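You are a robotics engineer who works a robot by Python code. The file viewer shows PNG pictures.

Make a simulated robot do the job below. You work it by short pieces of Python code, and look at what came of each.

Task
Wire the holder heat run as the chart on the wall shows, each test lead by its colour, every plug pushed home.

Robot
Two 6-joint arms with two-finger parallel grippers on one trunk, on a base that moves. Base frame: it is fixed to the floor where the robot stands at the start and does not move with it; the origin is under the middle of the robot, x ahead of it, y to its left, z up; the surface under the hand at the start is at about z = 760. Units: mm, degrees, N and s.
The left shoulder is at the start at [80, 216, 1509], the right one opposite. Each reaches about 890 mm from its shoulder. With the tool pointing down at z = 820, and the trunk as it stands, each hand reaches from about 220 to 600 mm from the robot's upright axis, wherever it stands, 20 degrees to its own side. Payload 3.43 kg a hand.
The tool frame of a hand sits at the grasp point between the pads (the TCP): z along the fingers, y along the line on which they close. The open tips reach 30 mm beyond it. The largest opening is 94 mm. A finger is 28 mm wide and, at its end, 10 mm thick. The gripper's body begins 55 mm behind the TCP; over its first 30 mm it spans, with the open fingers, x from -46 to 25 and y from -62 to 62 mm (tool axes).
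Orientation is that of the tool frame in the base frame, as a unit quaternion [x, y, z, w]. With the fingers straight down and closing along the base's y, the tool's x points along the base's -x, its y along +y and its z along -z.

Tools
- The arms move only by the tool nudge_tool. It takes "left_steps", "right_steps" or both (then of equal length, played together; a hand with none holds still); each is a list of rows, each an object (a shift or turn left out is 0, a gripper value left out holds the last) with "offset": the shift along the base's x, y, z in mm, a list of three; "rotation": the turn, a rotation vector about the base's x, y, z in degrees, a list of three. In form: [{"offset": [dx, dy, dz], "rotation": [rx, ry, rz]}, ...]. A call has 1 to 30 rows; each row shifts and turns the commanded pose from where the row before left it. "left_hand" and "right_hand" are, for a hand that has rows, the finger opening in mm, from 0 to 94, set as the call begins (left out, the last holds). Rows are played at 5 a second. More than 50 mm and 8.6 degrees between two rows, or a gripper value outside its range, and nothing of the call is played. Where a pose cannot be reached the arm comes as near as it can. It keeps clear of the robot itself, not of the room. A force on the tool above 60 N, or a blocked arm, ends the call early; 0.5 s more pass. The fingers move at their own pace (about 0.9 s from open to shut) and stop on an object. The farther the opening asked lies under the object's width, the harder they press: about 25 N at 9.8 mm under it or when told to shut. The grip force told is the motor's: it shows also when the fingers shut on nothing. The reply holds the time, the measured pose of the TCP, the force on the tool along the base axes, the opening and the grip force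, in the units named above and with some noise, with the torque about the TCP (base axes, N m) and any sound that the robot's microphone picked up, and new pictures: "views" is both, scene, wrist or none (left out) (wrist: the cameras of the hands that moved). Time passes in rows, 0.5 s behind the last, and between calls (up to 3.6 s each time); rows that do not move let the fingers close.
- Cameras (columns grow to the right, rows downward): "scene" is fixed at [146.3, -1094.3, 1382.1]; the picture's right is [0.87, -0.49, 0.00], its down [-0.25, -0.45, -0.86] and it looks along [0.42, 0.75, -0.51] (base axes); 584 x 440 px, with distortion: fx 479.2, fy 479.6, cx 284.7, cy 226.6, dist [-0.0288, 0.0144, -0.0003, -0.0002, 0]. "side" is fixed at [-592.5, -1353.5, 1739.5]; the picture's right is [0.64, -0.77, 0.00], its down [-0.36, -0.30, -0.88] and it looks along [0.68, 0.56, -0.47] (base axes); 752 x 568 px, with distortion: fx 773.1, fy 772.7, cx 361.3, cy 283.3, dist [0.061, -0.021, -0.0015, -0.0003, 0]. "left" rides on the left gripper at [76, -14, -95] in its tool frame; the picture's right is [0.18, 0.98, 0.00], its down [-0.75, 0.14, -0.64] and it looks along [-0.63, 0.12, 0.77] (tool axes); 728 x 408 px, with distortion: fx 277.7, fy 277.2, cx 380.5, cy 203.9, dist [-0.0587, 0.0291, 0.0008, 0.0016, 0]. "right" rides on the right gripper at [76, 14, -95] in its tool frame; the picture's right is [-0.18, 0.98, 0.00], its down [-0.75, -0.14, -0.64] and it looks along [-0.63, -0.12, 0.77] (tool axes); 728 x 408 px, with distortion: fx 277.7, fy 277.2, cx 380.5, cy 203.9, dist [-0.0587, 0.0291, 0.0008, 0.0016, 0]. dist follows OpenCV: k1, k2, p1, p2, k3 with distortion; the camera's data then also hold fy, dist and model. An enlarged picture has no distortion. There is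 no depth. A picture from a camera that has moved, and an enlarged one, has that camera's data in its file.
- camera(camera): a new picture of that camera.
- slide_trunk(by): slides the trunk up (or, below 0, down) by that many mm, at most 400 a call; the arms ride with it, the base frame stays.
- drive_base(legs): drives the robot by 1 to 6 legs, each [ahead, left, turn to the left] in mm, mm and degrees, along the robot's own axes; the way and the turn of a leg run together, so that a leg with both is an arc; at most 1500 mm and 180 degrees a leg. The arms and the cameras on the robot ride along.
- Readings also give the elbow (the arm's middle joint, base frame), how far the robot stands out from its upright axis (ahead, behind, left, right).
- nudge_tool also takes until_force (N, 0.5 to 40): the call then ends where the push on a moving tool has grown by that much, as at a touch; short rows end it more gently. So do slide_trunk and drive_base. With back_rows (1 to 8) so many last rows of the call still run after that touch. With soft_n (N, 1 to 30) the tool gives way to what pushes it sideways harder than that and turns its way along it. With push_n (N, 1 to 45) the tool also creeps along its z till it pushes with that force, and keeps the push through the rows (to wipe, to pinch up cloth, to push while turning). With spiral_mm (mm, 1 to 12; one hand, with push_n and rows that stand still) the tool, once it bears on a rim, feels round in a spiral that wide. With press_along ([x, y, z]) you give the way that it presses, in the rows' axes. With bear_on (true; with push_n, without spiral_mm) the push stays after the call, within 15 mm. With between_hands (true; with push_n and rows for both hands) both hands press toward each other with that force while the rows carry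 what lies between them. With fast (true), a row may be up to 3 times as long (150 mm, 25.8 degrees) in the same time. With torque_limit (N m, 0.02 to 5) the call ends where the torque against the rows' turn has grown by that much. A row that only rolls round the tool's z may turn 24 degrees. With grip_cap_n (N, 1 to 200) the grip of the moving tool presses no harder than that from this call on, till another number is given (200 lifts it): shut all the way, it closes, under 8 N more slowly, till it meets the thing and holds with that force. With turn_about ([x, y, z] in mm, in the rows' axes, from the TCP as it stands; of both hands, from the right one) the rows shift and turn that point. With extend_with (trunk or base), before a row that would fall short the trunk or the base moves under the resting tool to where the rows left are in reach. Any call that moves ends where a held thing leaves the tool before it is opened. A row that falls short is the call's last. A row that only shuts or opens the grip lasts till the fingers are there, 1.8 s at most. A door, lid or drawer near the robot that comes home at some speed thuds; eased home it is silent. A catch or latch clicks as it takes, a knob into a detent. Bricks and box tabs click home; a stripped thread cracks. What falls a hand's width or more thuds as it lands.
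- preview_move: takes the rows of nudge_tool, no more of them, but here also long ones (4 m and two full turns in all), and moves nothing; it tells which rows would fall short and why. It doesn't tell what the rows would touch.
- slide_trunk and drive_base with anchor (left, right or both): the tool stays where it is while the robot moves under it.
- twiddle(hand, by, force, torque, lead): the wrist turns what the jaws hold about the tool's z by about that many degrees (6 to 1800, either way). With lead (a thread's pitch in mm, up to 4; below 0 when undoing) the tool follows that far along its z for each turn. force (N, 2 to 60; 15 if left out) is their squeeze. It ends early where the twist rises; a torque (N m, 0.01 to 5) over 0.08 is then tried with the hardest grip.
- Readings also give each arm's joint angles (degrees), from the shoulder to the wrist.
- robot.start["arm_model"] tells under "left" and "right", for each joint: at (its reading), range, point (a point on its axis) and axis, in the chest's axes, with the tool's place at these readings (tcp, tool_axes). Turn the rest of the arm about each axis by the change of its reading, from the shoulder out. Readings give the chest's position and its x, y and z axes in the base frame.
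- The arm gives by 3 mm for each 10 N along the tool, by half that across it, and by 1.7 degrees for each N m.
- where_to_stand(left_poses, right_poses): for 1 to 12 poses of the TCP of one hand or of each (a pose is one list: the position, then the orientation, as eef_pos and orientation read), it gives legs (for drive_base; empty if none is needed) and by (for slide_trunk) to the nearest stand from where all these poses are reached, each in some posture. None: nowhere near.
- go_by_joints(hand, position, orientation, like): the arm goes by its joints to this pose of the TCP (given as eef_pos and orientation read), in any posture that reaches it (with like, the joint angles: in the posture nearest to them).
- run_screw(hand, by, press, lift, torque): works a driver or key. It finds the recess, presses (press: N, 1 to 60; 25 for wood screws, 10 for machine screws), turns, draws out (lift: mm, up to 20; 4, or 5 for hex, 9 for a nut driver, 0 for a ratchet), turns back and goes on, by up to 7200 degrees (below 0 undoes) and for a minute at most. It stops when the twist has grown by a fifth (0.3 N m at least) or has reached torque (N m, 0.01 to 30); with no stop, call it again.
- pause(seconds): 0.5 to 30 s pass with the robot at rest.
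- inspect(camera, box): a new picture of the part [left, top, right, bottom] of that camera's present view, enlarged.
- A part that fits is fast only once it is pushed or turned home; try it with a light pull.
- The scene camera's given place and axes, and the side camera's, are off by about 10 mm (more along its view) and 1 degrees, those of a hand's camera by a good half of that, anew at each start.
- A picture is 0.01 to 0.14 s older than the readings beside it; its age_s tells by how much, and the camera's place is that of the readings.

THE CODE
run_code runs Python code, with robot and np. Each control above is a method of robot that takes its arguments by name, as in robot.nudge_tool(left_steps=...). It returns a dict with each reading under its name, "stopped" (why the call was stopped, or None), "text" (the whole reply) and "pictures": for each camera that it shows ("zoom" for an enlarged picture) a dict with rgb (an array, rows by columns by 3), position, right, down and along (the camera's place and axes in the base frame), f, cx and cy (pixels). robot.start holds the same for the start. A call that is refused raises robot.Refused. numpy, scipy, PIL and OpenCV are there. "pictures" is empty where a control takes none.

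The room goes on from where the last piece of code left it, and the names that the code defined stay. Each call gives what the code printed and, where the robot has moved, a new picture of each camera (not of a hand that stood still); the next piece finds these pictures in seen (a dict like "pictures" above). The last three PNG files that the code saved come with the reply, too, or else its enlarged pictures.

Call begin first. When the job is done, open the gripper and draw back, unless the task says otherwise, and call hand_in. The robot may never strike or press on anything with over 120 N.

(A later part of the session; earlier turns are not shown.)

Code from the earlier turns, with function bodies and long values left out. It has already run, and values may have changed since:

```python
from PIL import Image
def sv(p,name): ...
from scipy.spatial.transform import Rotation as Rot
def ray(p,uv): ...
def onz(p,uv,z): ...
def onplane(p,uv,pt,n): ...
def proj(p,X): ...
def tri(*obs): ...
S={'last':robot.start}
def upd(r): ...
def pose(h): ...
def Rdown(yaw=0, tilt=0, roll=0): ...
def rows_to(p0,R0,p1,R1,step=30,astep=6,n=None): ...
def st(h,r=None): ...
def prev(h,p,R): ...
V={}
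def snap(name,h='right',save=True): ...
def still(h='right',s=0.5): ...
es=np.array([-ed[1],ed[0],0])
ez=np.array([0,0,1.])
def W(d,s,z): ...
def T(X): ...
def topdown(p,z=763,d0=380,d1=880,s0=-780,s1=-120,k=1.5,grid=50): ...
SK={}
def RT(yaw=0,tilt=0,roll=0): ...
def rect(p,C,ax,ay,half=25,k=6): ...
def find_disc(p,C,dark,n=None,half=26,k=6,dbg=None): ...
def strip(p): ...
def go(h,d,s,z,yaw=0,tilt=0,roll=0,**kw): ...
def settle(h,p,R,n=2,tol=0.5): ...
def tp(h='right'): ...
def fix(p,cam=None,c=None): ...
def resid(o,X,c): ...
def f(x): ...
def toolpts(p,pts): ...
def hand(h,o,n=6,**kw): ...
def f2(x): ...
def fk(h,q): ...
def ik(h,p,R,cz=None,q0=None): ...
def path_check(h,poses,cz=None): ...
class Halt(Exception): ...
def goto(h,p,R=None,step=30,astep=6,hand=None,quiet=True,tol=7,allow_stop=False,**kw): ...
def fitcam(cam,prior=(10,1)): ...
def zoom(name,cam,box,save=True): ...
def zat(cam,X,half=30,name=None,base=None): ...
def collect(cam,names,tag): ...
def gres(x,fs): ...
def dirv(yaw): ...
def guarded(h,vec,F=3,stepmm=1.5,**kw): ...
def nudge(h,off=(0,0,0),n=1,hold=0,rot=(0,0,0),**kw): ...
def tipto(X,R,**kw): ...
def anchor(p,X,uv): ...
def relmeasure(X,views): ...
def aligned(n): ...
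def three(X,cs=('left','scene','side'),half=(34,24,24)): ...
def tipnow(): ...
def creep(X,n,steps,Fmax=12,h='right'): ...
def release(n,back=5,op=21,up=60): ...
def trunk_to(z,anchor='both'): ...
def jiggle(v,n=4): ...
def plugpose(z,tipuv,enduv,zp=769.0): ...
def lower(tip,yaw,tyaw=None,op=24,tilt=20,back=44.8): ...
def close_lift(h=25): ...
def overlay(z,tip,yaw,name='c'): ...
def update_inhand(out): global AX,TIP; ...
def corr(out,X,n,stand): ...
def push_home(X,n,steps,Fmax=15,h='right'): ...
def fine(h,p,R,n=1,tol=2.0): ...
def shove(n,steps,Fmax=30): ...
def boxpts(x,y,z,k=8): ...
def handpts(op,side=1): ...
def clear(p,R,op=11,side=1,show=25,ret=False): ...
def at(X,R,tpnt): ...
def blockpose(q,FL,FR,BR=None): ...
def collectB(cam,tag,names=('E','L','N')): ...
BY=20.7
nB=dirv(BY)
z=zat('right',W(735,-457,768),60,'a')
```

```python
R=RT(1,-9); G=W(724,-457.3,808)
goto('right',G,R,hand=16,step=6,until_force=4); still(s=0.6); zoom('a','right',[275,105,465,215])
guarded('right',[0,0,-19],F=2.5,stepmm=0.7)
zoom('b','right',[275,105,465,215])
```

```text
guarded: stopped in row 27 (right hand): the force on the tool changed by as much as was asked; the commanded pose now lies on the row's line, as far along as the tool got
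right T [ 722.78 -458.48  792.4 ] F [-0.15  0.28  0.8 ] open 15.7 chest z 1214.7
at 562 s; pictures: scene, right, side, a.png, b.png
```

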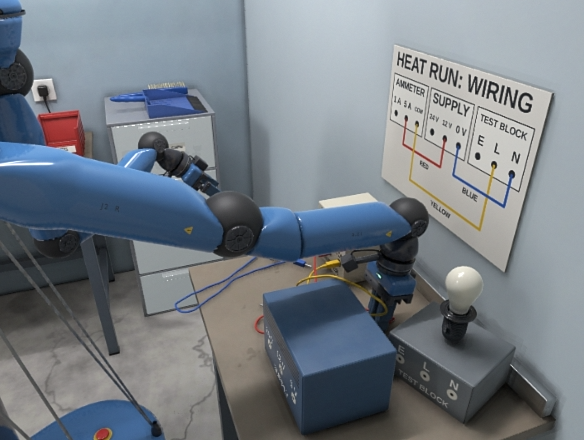

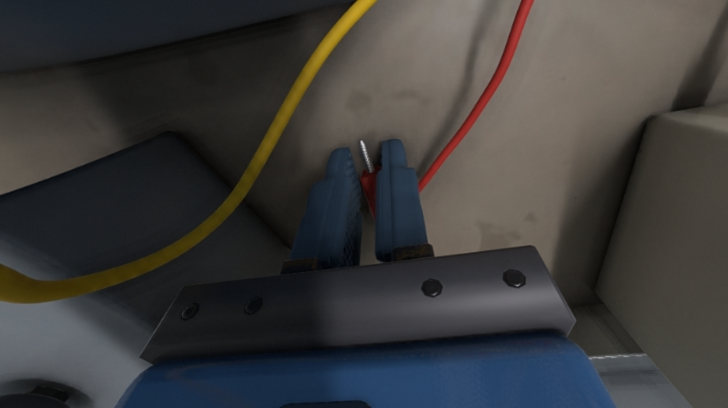

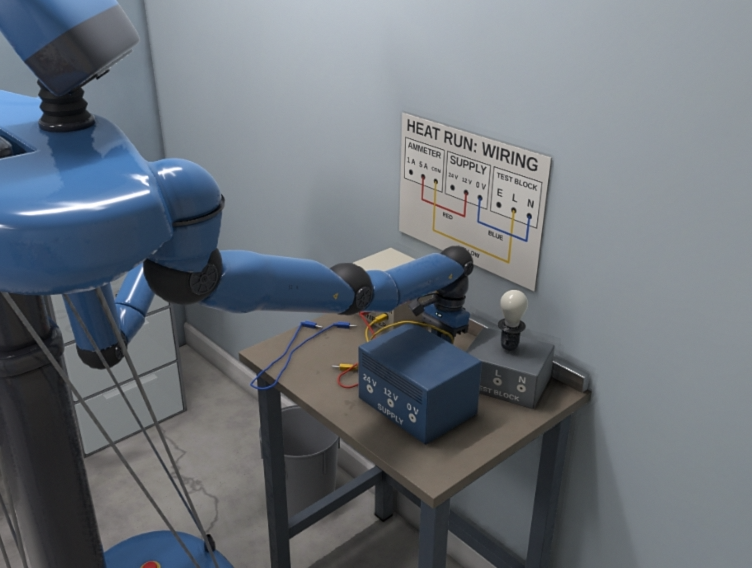

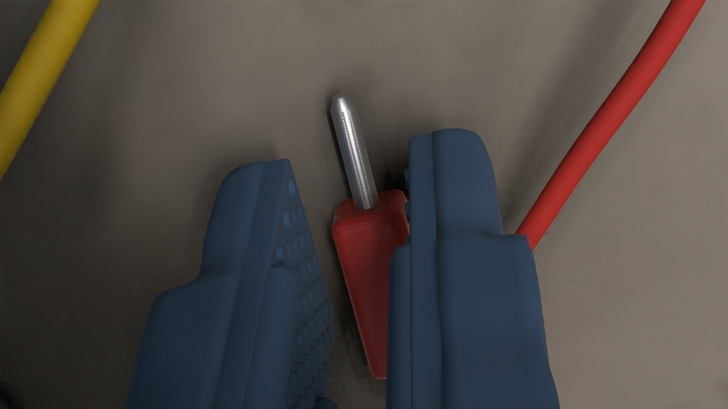

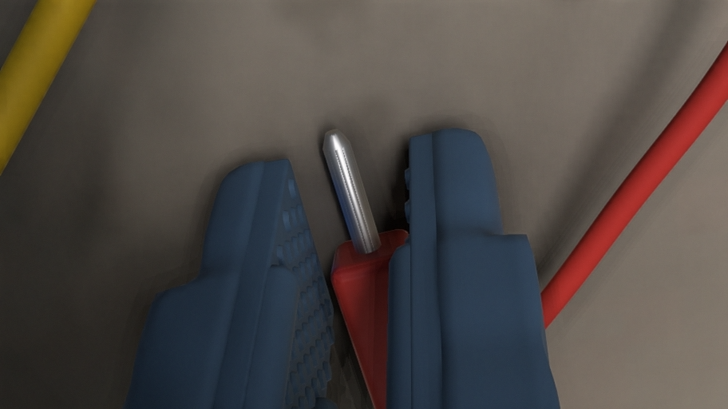

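```python
nudge('right',[0,0,0.8],hold=1); hand('right',0,n=6); st('right')
assert 9.5<S['last']['right_opening']<12.5
ps=[]
for f_ in np.linspace(0,1,7):
    yw=1+139*f_; H=np.array([761,-456])+min(1,2*f_)*np.array([-10,22]); c=H-37*np.array([np.cos(np.radians(yw)),np.sin(np.radians(yw))])
    ps.append((c[0],c[1],810,yw,-9,0)); clear(W(c[0],c[1],810),RT(yw,-9),11,show=20)
for a in ps: go('right',*a,step=6,astep=4,until_force=8)
tp(); zoom('a','right',[230,60,520,230])
guarded('right',[0,0,-21],F=2.5,stepmm=0.8)
nudge('right',[0,0,0.5],hold=1); hand('right',19,n=5)
nudge('right',[0,0,45],n=6,hold=2); tp()
```

```text
right pos [637.4, -572.8, 792.1] F [1.2, 0.7, -0.1] open 10.7 g 25.4 J [-2.7, 58.1, 0.0, 27.8, 0.0, -95.1, 2.0] stop None
[ 724.01 -456.65  810.  ] tips/table 18
[ 723.91 -463.81  810.  ] tips/table 18
[ 729.26 -468.54  810.  ] tips/table 18
[ 738.65 -468.88  810.  ] tips/table 18
[ 753.37 -470.92  810.  ] tips/table 18
[ 767.7  -467.02  810.  ] tips/table 18
[ 779.34 -457.78  810.  ] tips/table 18
right T [ 779.17 -458.48  810.2 ] F [ 0.   0.  -0.1] open 10.7 chest z 1214.7
guarded: stopped in row 25 (right hand): the force on the tool changed by as much as was asked; the commanded pose now lies on the row's line, as far along as the tool got
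right T [ 779.35 -457.13  792.5 ] F [-0.61  1.22  0.9 ] open 10.7 chest z 1214.7
right T [ 777.62 -457.73  837.5 ] F [-0.43  0.74 -0.7 ] open 19.1 chest z 1214.7
at 584 s; pictures: scene, right, side, a.png
```

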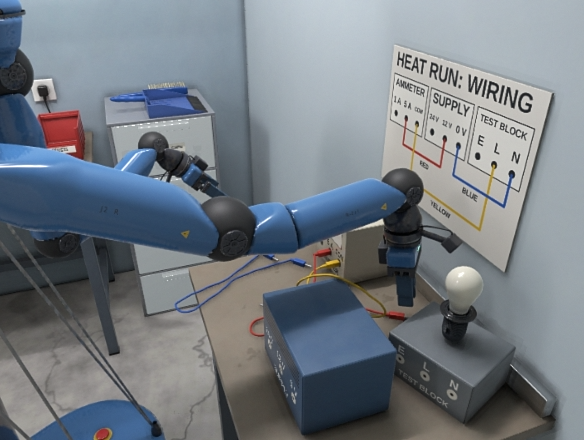

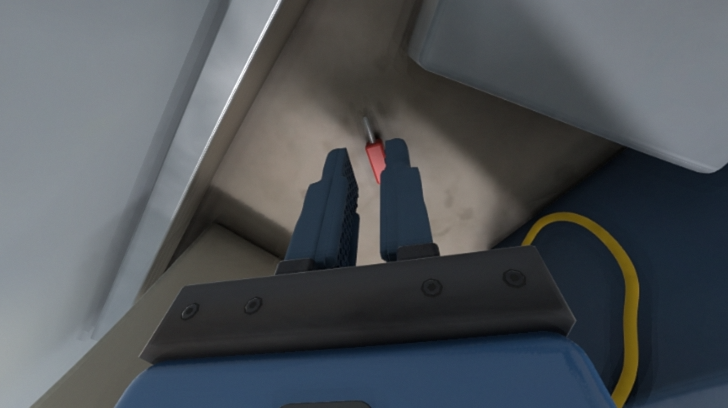

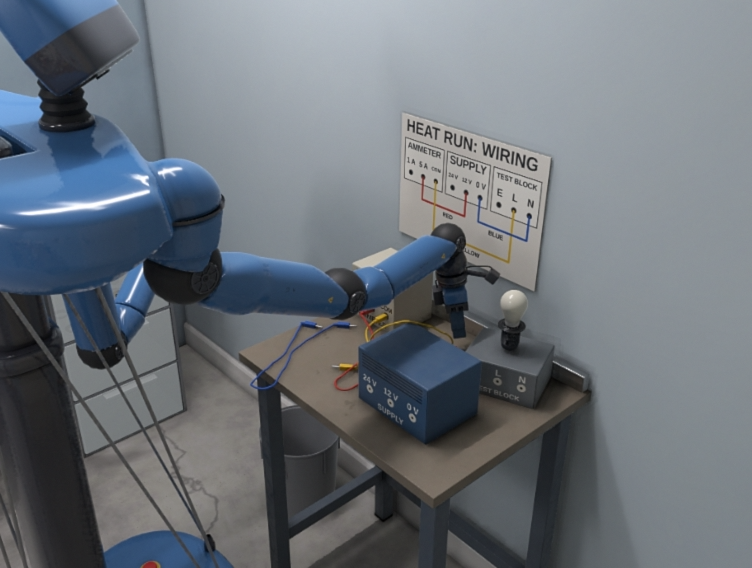

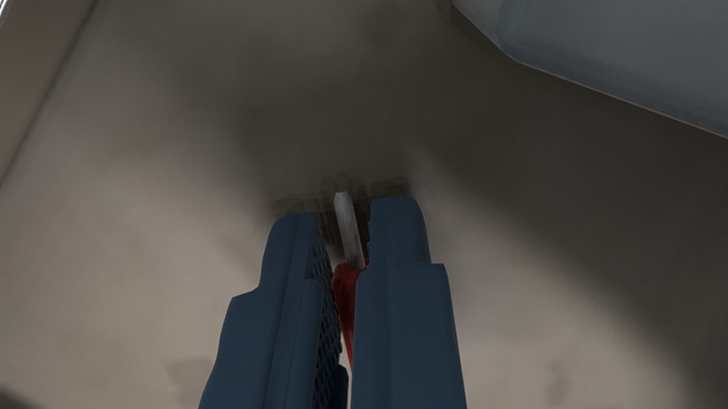

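```python
def interp_clear(poses,op,show=22,n=6):
    p0,R0=pose('right'); worst=[]
    for a in poses:
        p1,R1=W(*a[:3]),RT(*a[3:]); rv=(R1*R0.inv()).as_rotvec(); best=[]
        for f_ in np.linspace(0,1,n)[1:]:
            best+=[o for o in clear(p0+(p1-p0)*f_,Rot.from_rotvec(rv*f_)*R0,op,ret=True) if not(o[2]=='table' and o[1] in('tips','fing'))][:1]
        b=min(best); print(a,'min clear %.0f %s/%s'%b); worst.append(b[0]); p0,R0=p1,R1
    return min(worst)
def run(poses,op,minclear=12,**kw):
    if interp_clear(poses,op)<minclear: raise Halt('clearance')
    for a in poses: go('right',*a,**kw)
run([(755,-430,865,110,-3,0),(750,-425,865,20,0,0),(750,-430,850,-40,15,0),(758,-440,828,-40,20,0)],24,hand=24,step=15)
still(s=1); z=zat('right',W(775,-454,768),55,'a')
```

```text
(755, -430, 865, 110, -3, 0) min clear 41 fing/block
(750, -425, 865, 20, 0, 0) min clear 46 rail/amm
(750, -430, 850, -40, 15, 0) min clear 32 cam/amm
(758, -440, 828, -40, 20, 0) min clear 30 cam/amm
at 594 s; pictures: scene, right, side, a.png
```

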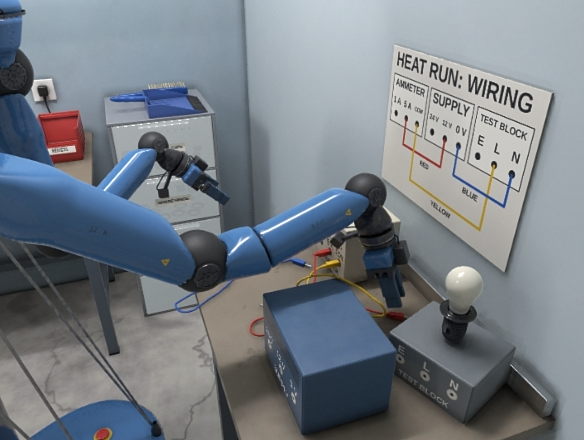

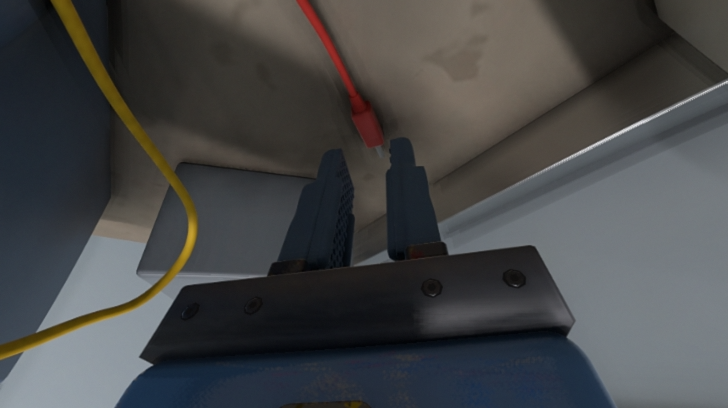

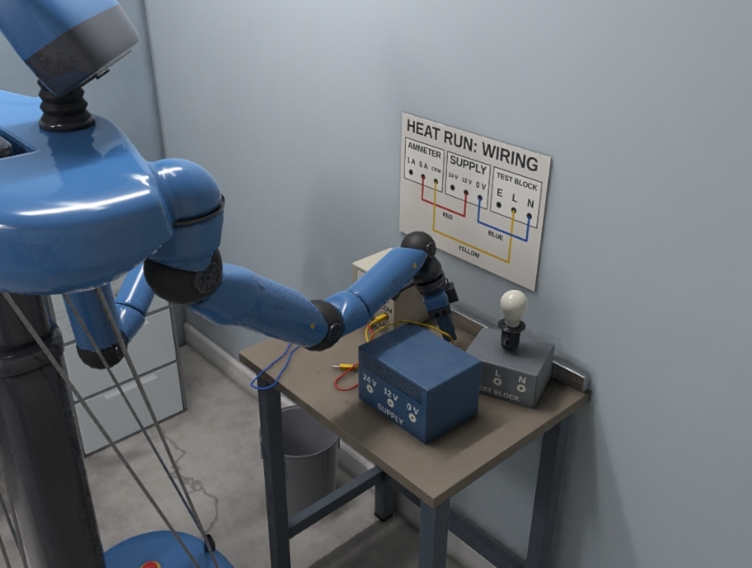

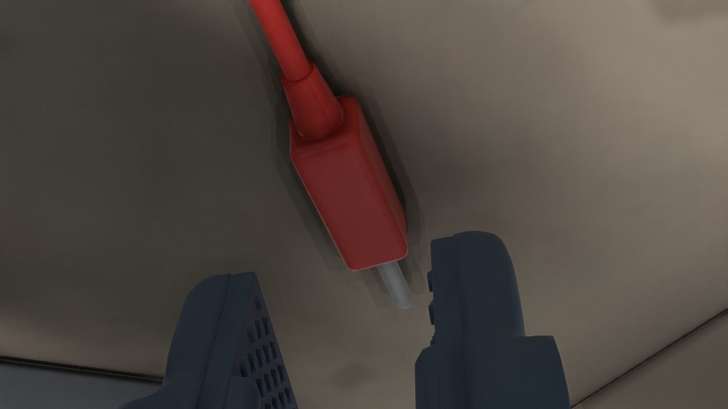

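```python
trunk_to(1260)
tip,yaw=plugpose(V['a'],(406,307),(297,72))
lower(tip,yaw,back=46)
overlay(V['a'],tip,yaw)
```

```text
chest 1258.3
right T [ 758.75 -441.45  830.5 ] F [-0.26  0.36 -0.3 ] open 23.8 chest z 1258.3
left T [522.23 129.4  829.9 ] F [-0.1  -0.02 -0.2 ] open 94.0 chest z 1258.3
tip [ 796.78 -469.83  769.  ] yaw -33.5 len 58.0
guarded: stopped in row 22 (right hand): the force on the tool changed by as much as was asked; the commanded pose now lies on the row's line, as far along as the tool got
right T [ 760.63 -446.    793.3 ] F [ 0.56 -0.31  2.5 ] open 23.8 chest z 1258.3
at 603 s; pictures: scene, right, side, a.png, c.png
```

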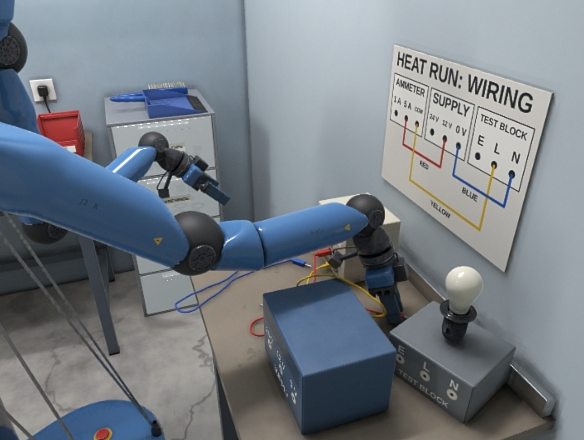

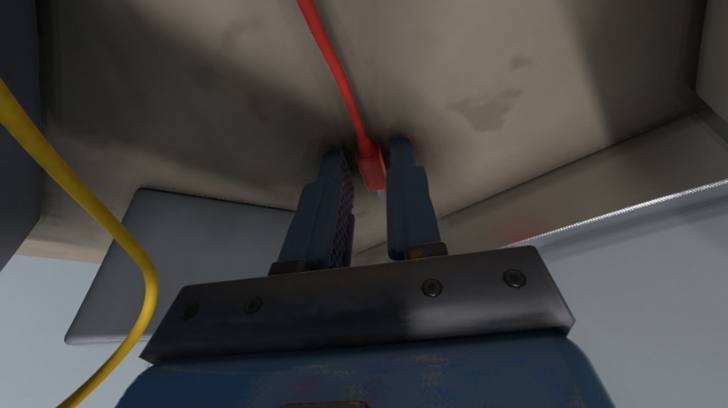

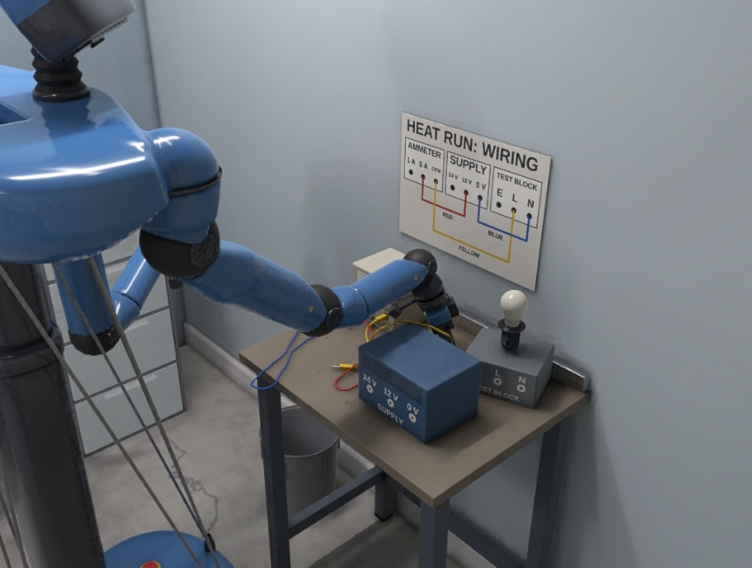

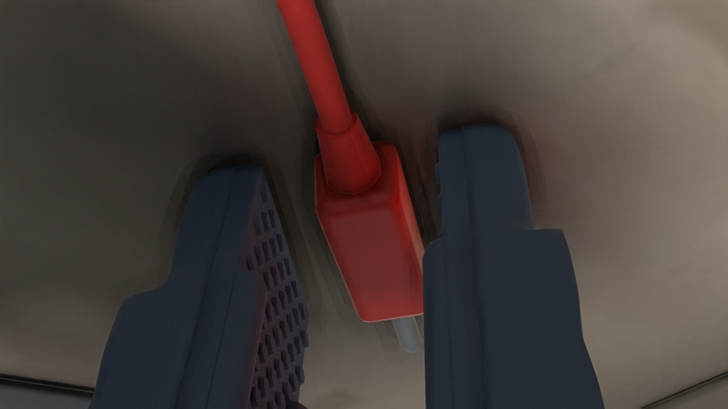

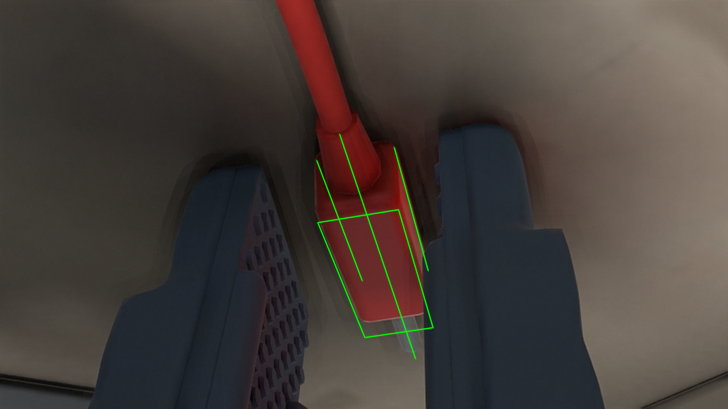

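```python
nudge('right',[0,0,0.8],hold=1); nudge('right',-1.2*dirv(yaw),n=2,hold=2)
hand('right',0,n=6); st('right'); assert 9.5<S['last']['right_opening']<12
nudge('right',[0,0,25],n=4,hold=2); zoom('b','right',[275,105,465,215])
run([(740,-415,880,-25,20,0)],11,step=10,astep=4,until_force=5)
trunk_to(1380)
run([(650,-375,940,-10,20,0),(540,-360,950,0,20,0)],11,step=12,astep=4,until_force=5); tp()
```

```text
right pos [673.8, -564.1, 792.8] F [0.3, -0.2, 0.3] open 11.2 g 25.0 J [-8.0, 42.6, 0.0, 48.7, -13.7, -76.6, 43.0] stop None
(740, -415, 880, -25, 20, 0) min clear 30 rail/amm
chest 1377.8
right T [ 737.92 -416.06  880.2 ] F [-0.66 -0.92 -0.3 ] open 11.2 chest z 1377.8
left T [523.48 128.6  829.7 ] F [ 0.21 -0.07 -0.3 ] open 94.0 chest z 1377.8
(650, -375, 940, -10, 20, 0) min clear 37 rail/amm
(540, -360, 950, 0, 20, 0) min clear 59 tips/supply
right T [ 539.43 -362.01  950.8 ] F [-0.26 -0.25 -0.1 ] open 11.2 chest z 1377.8
at 624 s; pictures: scene, right, side, b.png
```

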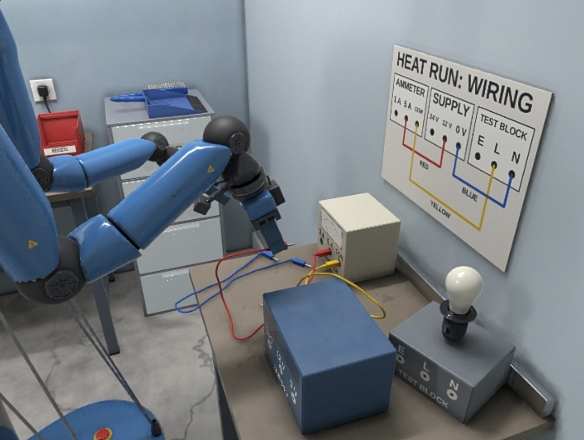

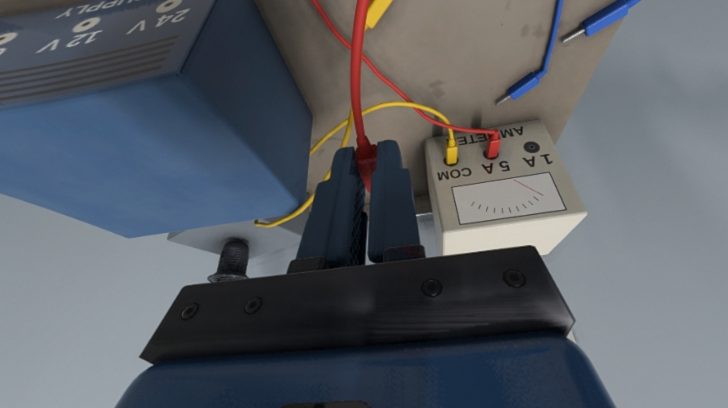

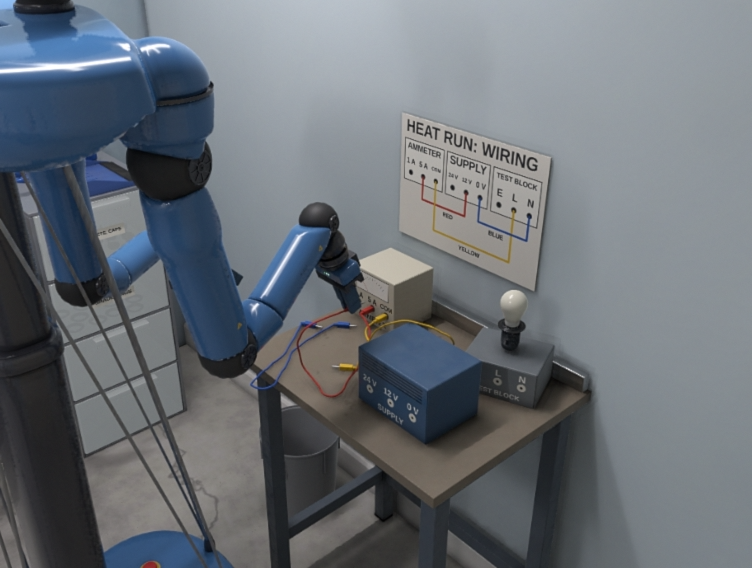

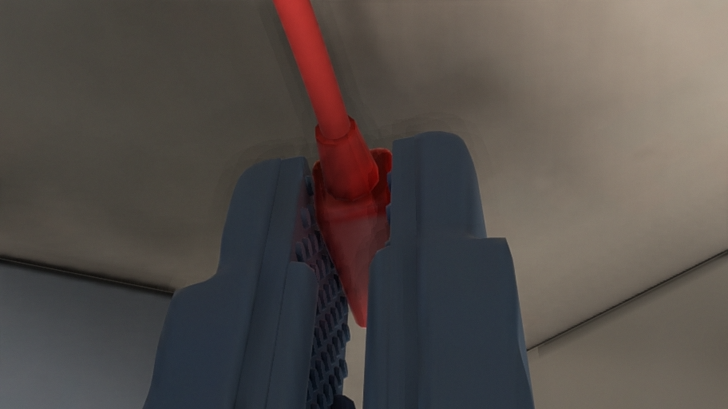

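```python
trunk_to(1450)
nS=dirv(-0.2); RI=RT(-0.2,20); TIP=np.array([-34.6,0,41.2])
run([(440,-420,930,0,20,0),(420,-530,890,0,20,0),(420,-542,840,-0.2,20,0)],11,step=12,astep=4,until_force=5)
tipto(SK['12']-12*nS,RI,step=6)
path_check('left',[(470,0,890,-30,40,0),(440,-150,880,-60,42,0),(430,-270,850,-74,45,0)])
go('left',470,0,890,-30,40,0); go('left',440,-150,880,-60,42,0); go('left',430,-270,850,-74,45,0); still(s=1); tp(); tp('left')
three(SK['12']-25*nS,half=(34,32,28))
```

```text
chest 1452.0
right T [ 540.94 -361.35  948.7 ] F [-0.84  1.38 -0.7 ] open 11.2 chest z 1452.0
left T [522.44 130.56 829.7 ] F [-0.46  0.33  0.2 ] open 94.0 chest z 1452.0
(440, -420, 930, 0, 20, 0) min clear 30 tips/supply
(420, -530, 890, 0, 20, 0) min clear 36 tips/supply
(420, -542, 840, -0.2, 20, 0) min clear 51 tips/supply
(470, 0, 890, -30, 40, 0) [ 27 -13   0 102  35 -69 -64] err 0.0 margin 45 elbow [  74.  -78. 1091.] wrist [ 356.   66. 1047.]
(440, -150, 880, -60, 42, 0) [  6 -15   0 100  40 -71 -74] err 0.0 margin 44 elbow [  59.  -63. 1092.] wrist [ 371.  -31. 1032.]
(430, -270, 850, -74, 45, 0) [-15  -9   0  89  44 -61 -75] err 0.0 margin 54 elbow [  95.  -52. 1088.] wrist [ 390. -131.  995.]
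right T [ 434.68 -542.61  836.  ] F [ 0.23  0.44 -0.3 ] open 11.2 chest z 1452.0
left T [ 428.11 -272.93  849.9 ] F [0.08 0.12 0.6 ] open 94.0 chest z 1452.0
at 647 s; pictures: scene, right, left, side, a.png, b.png, c.png
```

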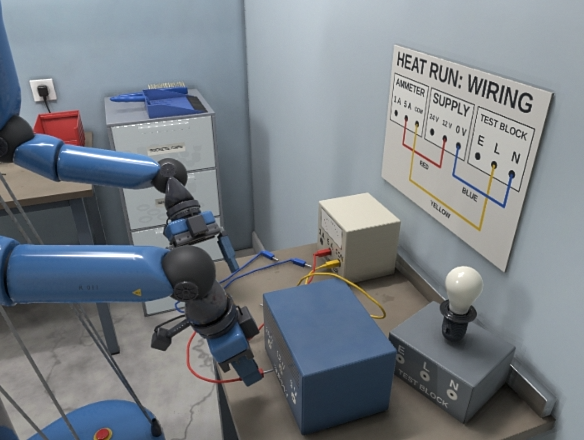

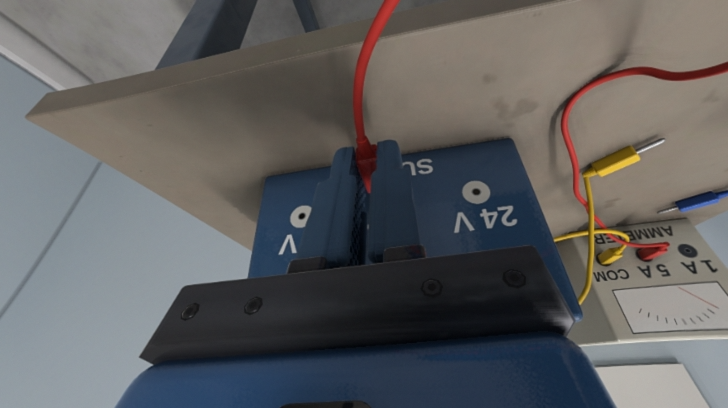

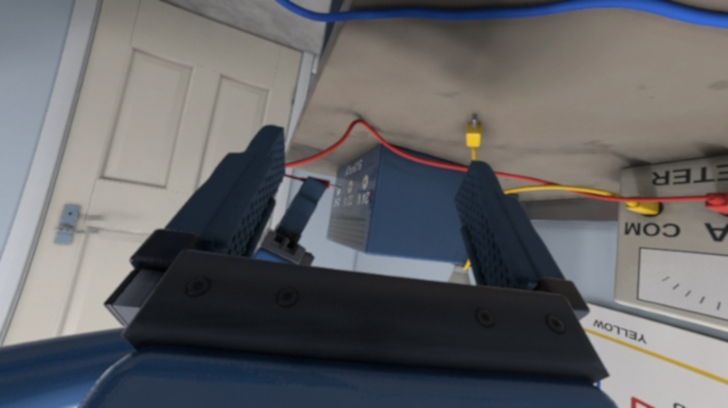

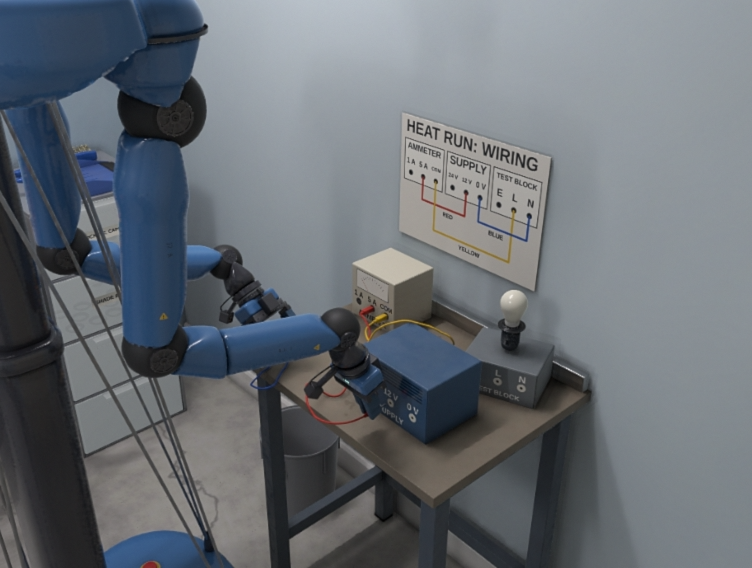

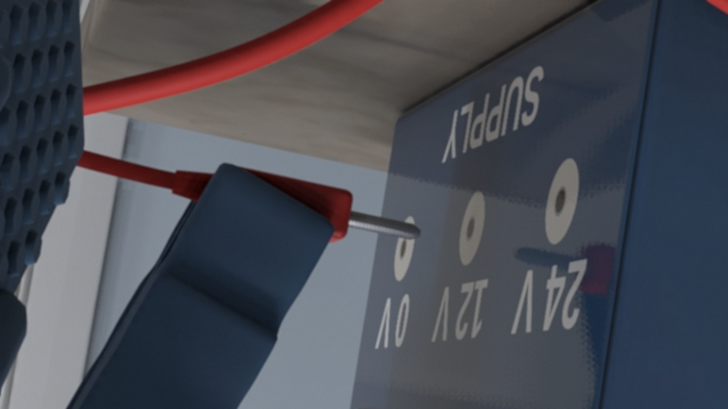

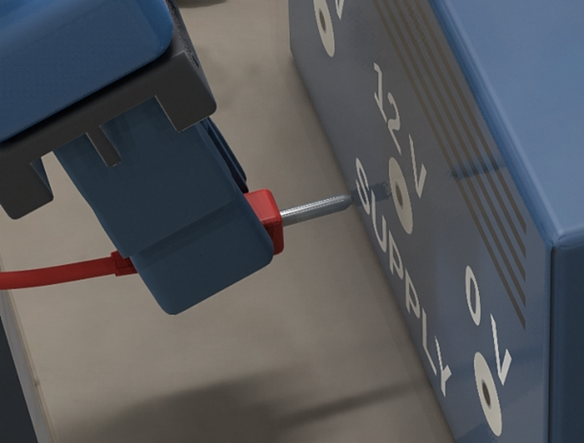

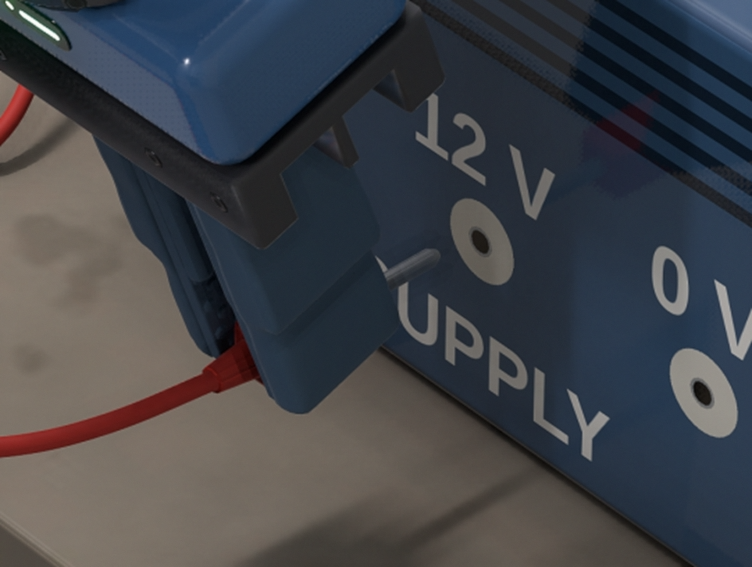

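```python
def correct(out,X,n,stand):
    # turn about the tip so the plug lies along n, and shift the tip, as relative moves
    update_inhand(out); p,R=pose('right'); R1=aligned(n) if len(out)>1 else R
    p1=(X-stand*n)-R1.apply(TIP)
    nudge('right',p1-p,n=max(2,int(np.linalg.norm(p1-p)/3)),hold=4,rot=(R1*R.inv()).as_rotvec(degrees=True))
out=relmeasure(SK['12'],[(V['a'],[(472,228),(420,234),(174,183)]),(V['b'],[(400,195),(351,200),(113,264)]),(V['c'],[(482,242),(440,253),(208,380)])])
correct(out,SK['12'],nS,4); still(s=0.6)
three(SK['12']-15*nS,half=(34,26,24))
```

```text
pt 1 rel [-12.31  -1.03   3.88] [0.09 0.24 0.23]
pt 2 rel [-70.6   -0.43   3.26] [0.26 0.35 0.42]
len 58.3 yaw -0.6 pitch 0.6
TIP [-36.4   -0.97  40.09] AX [-0.94 -0.01  0.33]
at 649 s; pictures: scene, right, side, a.png, b.png, c.png
```

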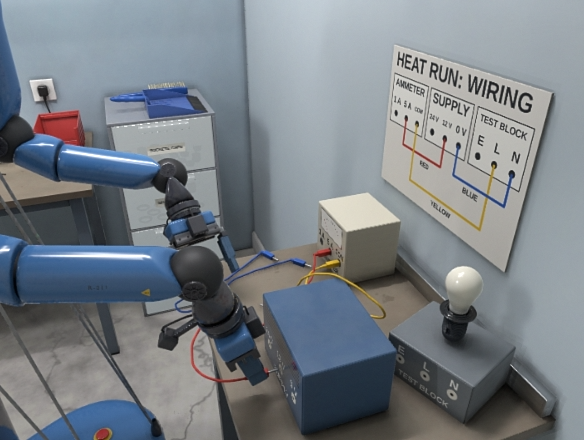

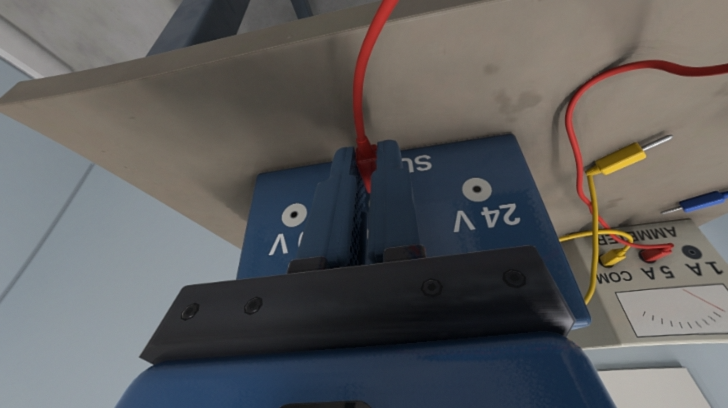

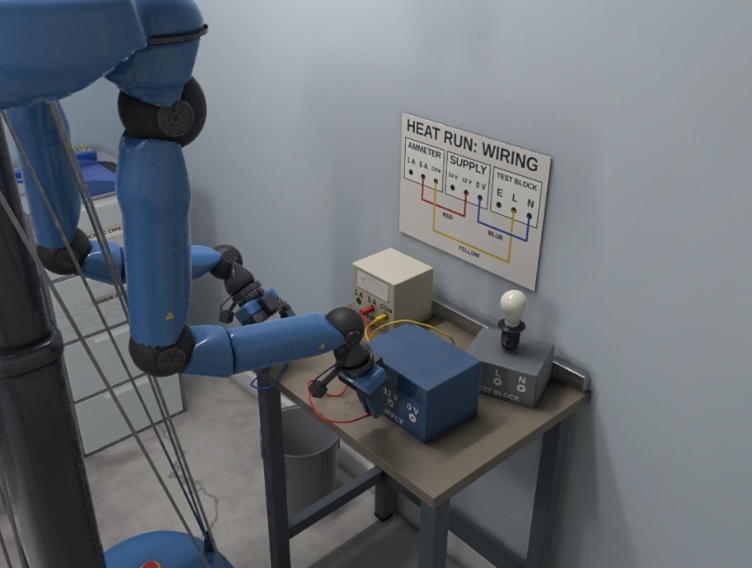

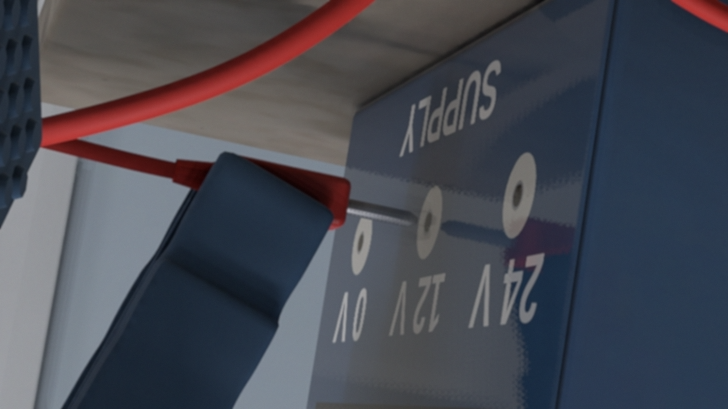

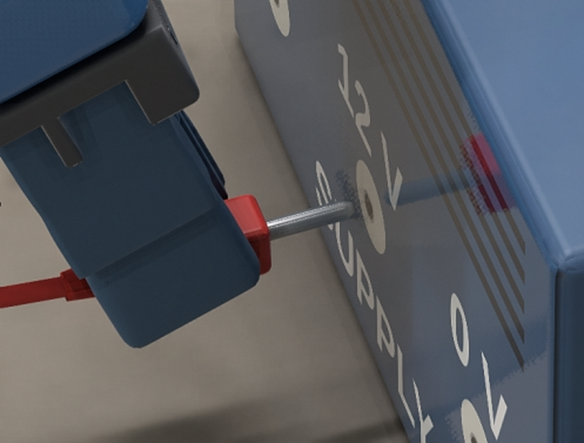

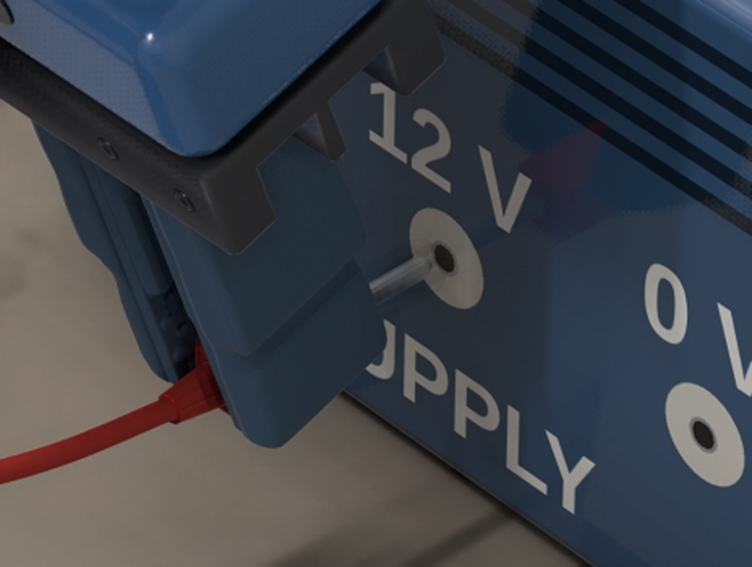

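```python
out=relmeasure(SK['12'],[(V['a'],[(429,222),(416,220)]),(V['b'],[(370,206),(356,207)]),(V['c'],[(445,258),(432,263)])])
corr(out,SK['12'],nS,2.5)
push_home(SK['12'],nS,[3,2,2,2,2,2],7)
three(SK['12']-15*nS,half=(34,26,24))
```

```text
pt 1 rel [-3.    0.1   0.35] [0.36 0.28 0.11]
cmd 3.0 tip [ 0.25  0.16 -1.5 ] F [ 0.06 -0.02  0.35] [] 
cmd 5.0 tip [ 1.47 -0.45 -0.5 ] F [-0.98 -0.37  0.31] [] 
cmd 7.0 tip [ 1.85 -0.74 -0.49] F [-3.99 -1.3   1.53] [] 
cmd 9.0 tip [ 5.27 -1.33  0.11] F [-1.96 -2.69  1.51] [] 
cmd 11.0 tip [ 6.31 -1.61 -0.1 ] F [-2.74 -1.73  2.62] [] 
cmd 13.0 tip [ 9.5  -0.97  0.81] F [-3.18 -4.21  2.74] []
at 659 s; pictures: scene, right, side, a.png, b.png, c.png
```

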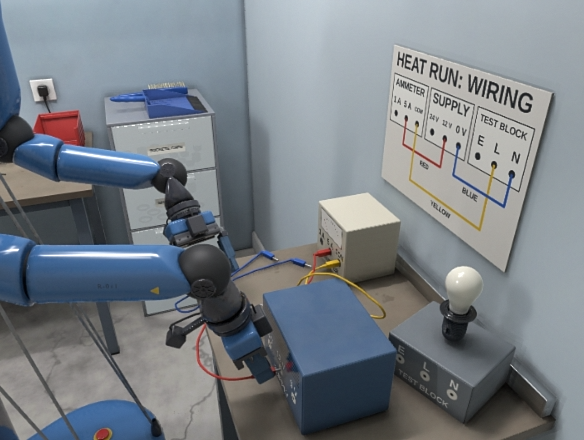

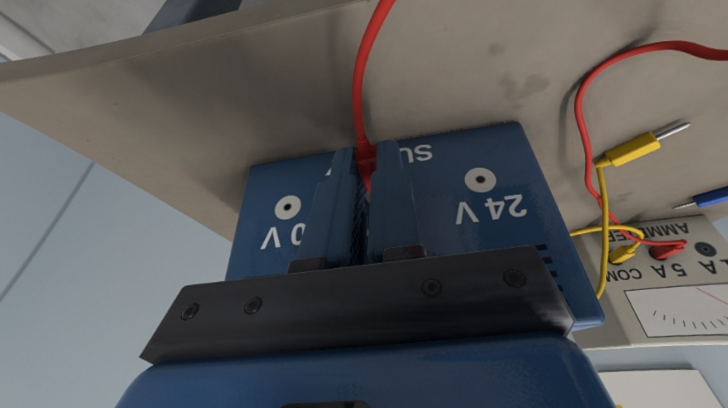

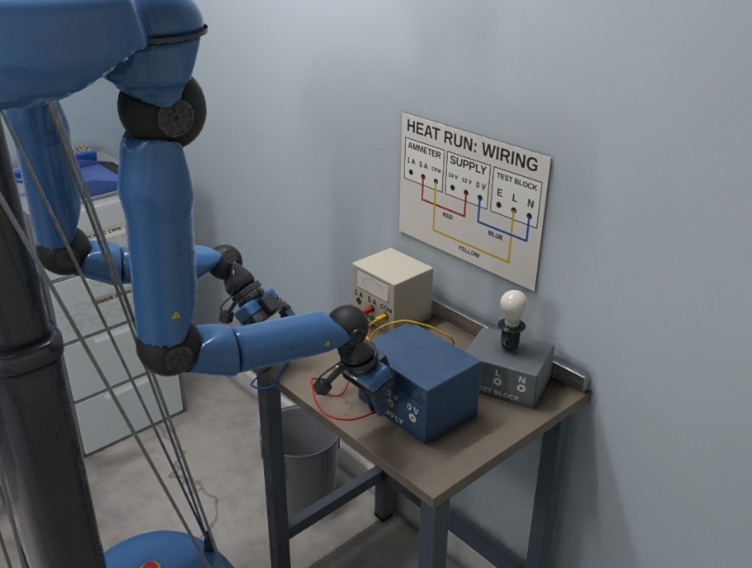

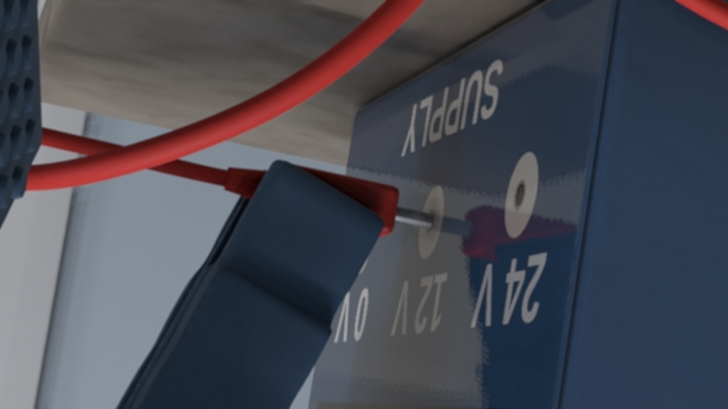

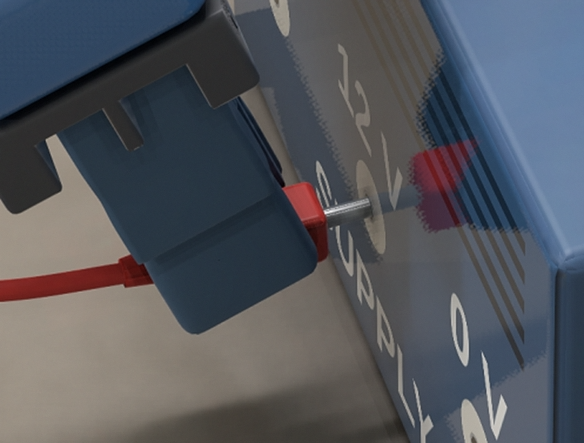

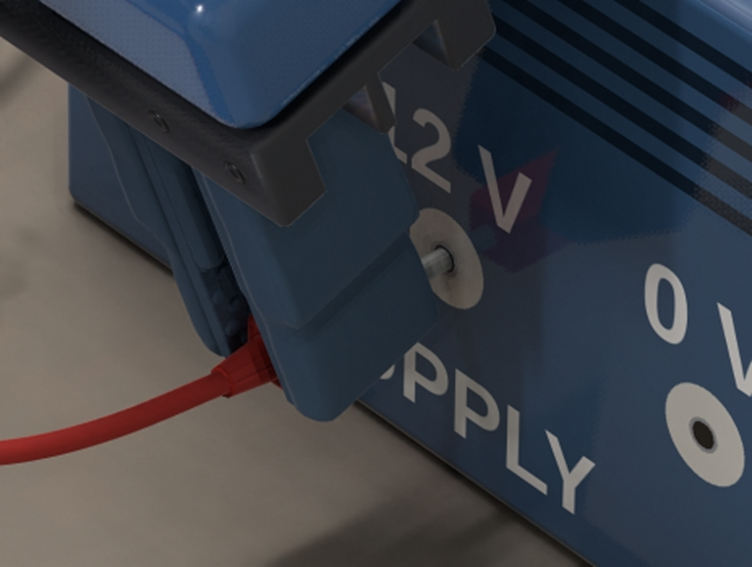

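```python
nudge('right',-0.9*es+0.6*ez,hold=1)
def finish(X,n,Fmax=19,after=2,maxn=12,stepmm=1.5):
    k=None
    for i in range(maxn):
        sn=push_home(X,n,[stepmm],Fmax+6); F=S['last'].get('right_mean force',S['last']['right_force'])
        if sn and k is None: k=i
        if k is not None and i>=k+after: break
        if np.linalg.norm(F)>Fmax: break
    print('snapped',k is not None); return k is not None
ok=finish(SK['12'],nS,after=3)
three(SK['12']-15*nS,half=(34,26,24))
```

```text
cmd 1.5 tip [11.77 -0.16 -0.11] F [-3.14 -1.08  0.61] [] 
cmd 1.5 tip [10.9  -2.29  0.2 ] F [-3.89 -0.92  0.95] [] 
cmd 1.5 tip [12.2  -1.56  0.4 ] F [-5.46 -0.41  1.9 ] [] 
cmd 1.5 tip [12.31 -1.64  0.4 ] F [-6.17 -0.19  2.11] [] 
cmd 1.5 tip [13.72 -0.99 -1.39] F [-8.45 -1.61  2.63] [] 
cmd 1.5 tip [14.14 -1.06 -1.4 ] F [-9.14 -1.09  2.89] [] 
cmd 1.5 tip [14.09 -1.76 -0.49] F [-11.36  -1.     3.45] [] 
cmd 1.5 tip [17.25 -2.03 -0.1 ] F [-8.8   0.44  4.05] ['heard: snap'] 
cmd 1.5 tip [19.27 -0.34  0.61] F [-10.51  -0.95   3.76] [] 
cmd 1.5 tip [19.28 -0.37  0.51] F [-12.23  -0.67   2.58] [] 
cmd 1.5 tip [19.38 -0.35  0.51] F [-16.32  -0.1    5.93] [] 
snapped True
at 675 s; pictures: scene, right, side, a.png, b.png, c.png
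```

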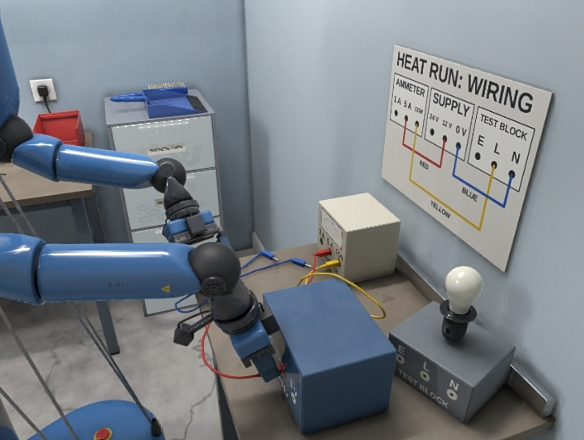

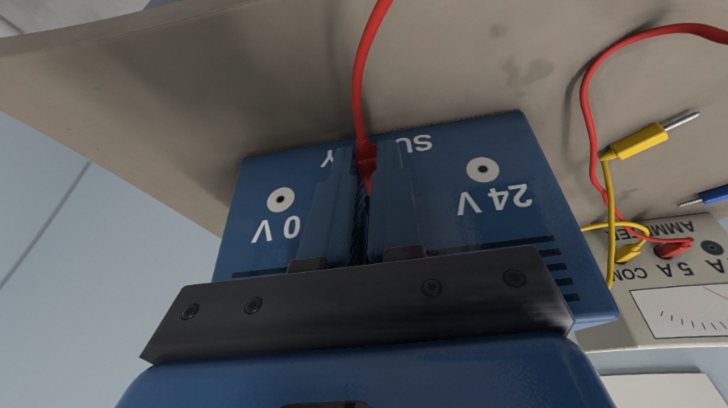

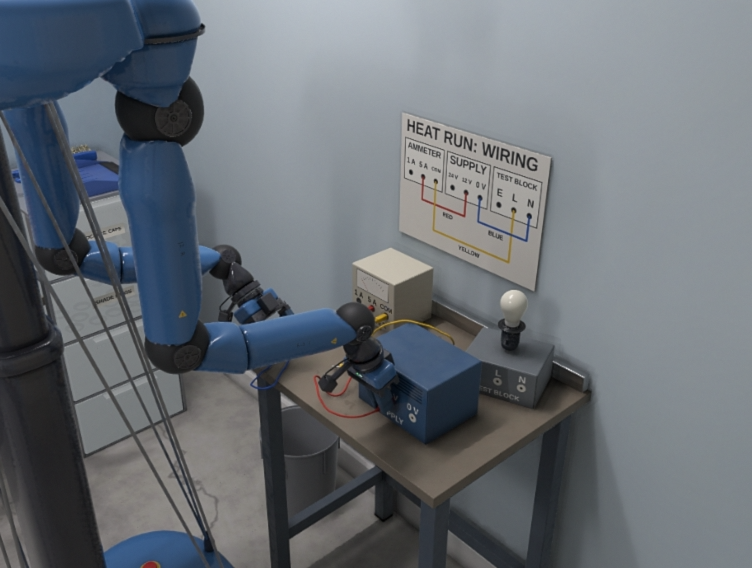

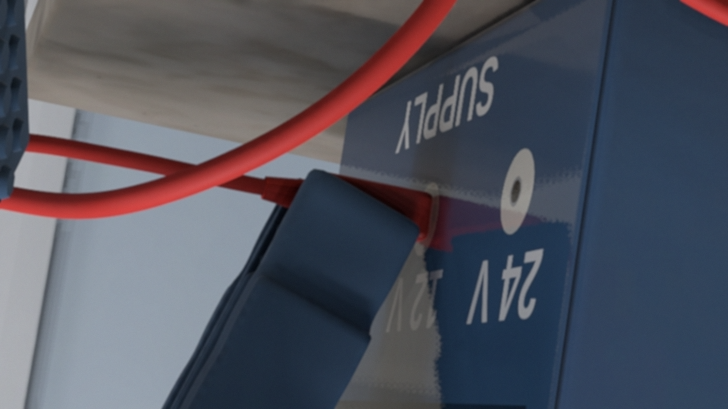

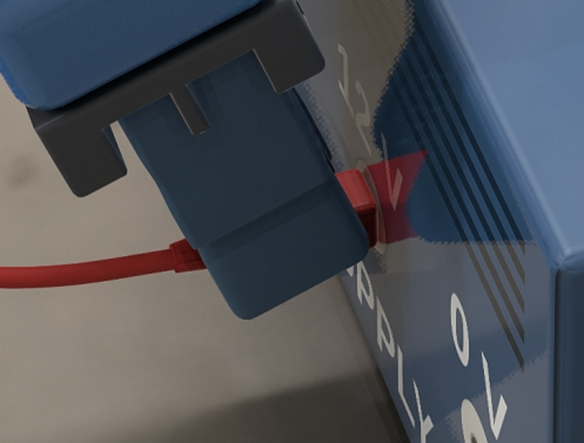

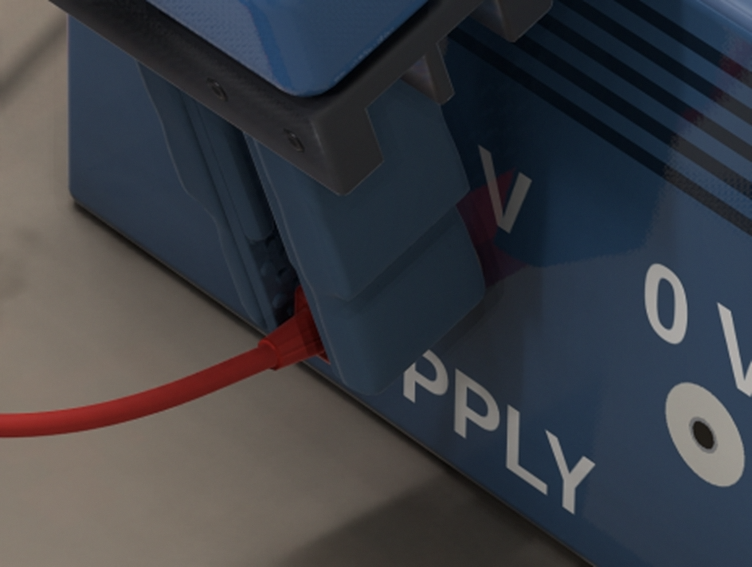

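```python
release(nS,9)
go('right',420,-530,960,0,20,0)
zat('left',SK['12']-15*nS,34,'a'); zat('scene',SK['12']-15*nS,30,'b')
go('left',440,-150,890,-60,42,0); go('left',480,30,890,-20,40,0); go('left',520,130,850,5,45,0)
go('right',480,-340,960,0,5,0,hand=60); still(s=1)
snap('s5',save=False)
Image.fromarray(topdown(fix(V['s5']),z=768,d0=400,d1=800,s0=-560,s1=-130,k=2.2,grid=50)).save('td.png')
```

```text
F before opening [-0.35 -1.66 -2.17]
right T [ 443.6  -542.01  891.7 ] F [-0.1   0.59  0.1 ] open 21.0 chest z 1451.1
at 690 s; pictures: scene, right, left, side, a.png, b.png, td.png
```

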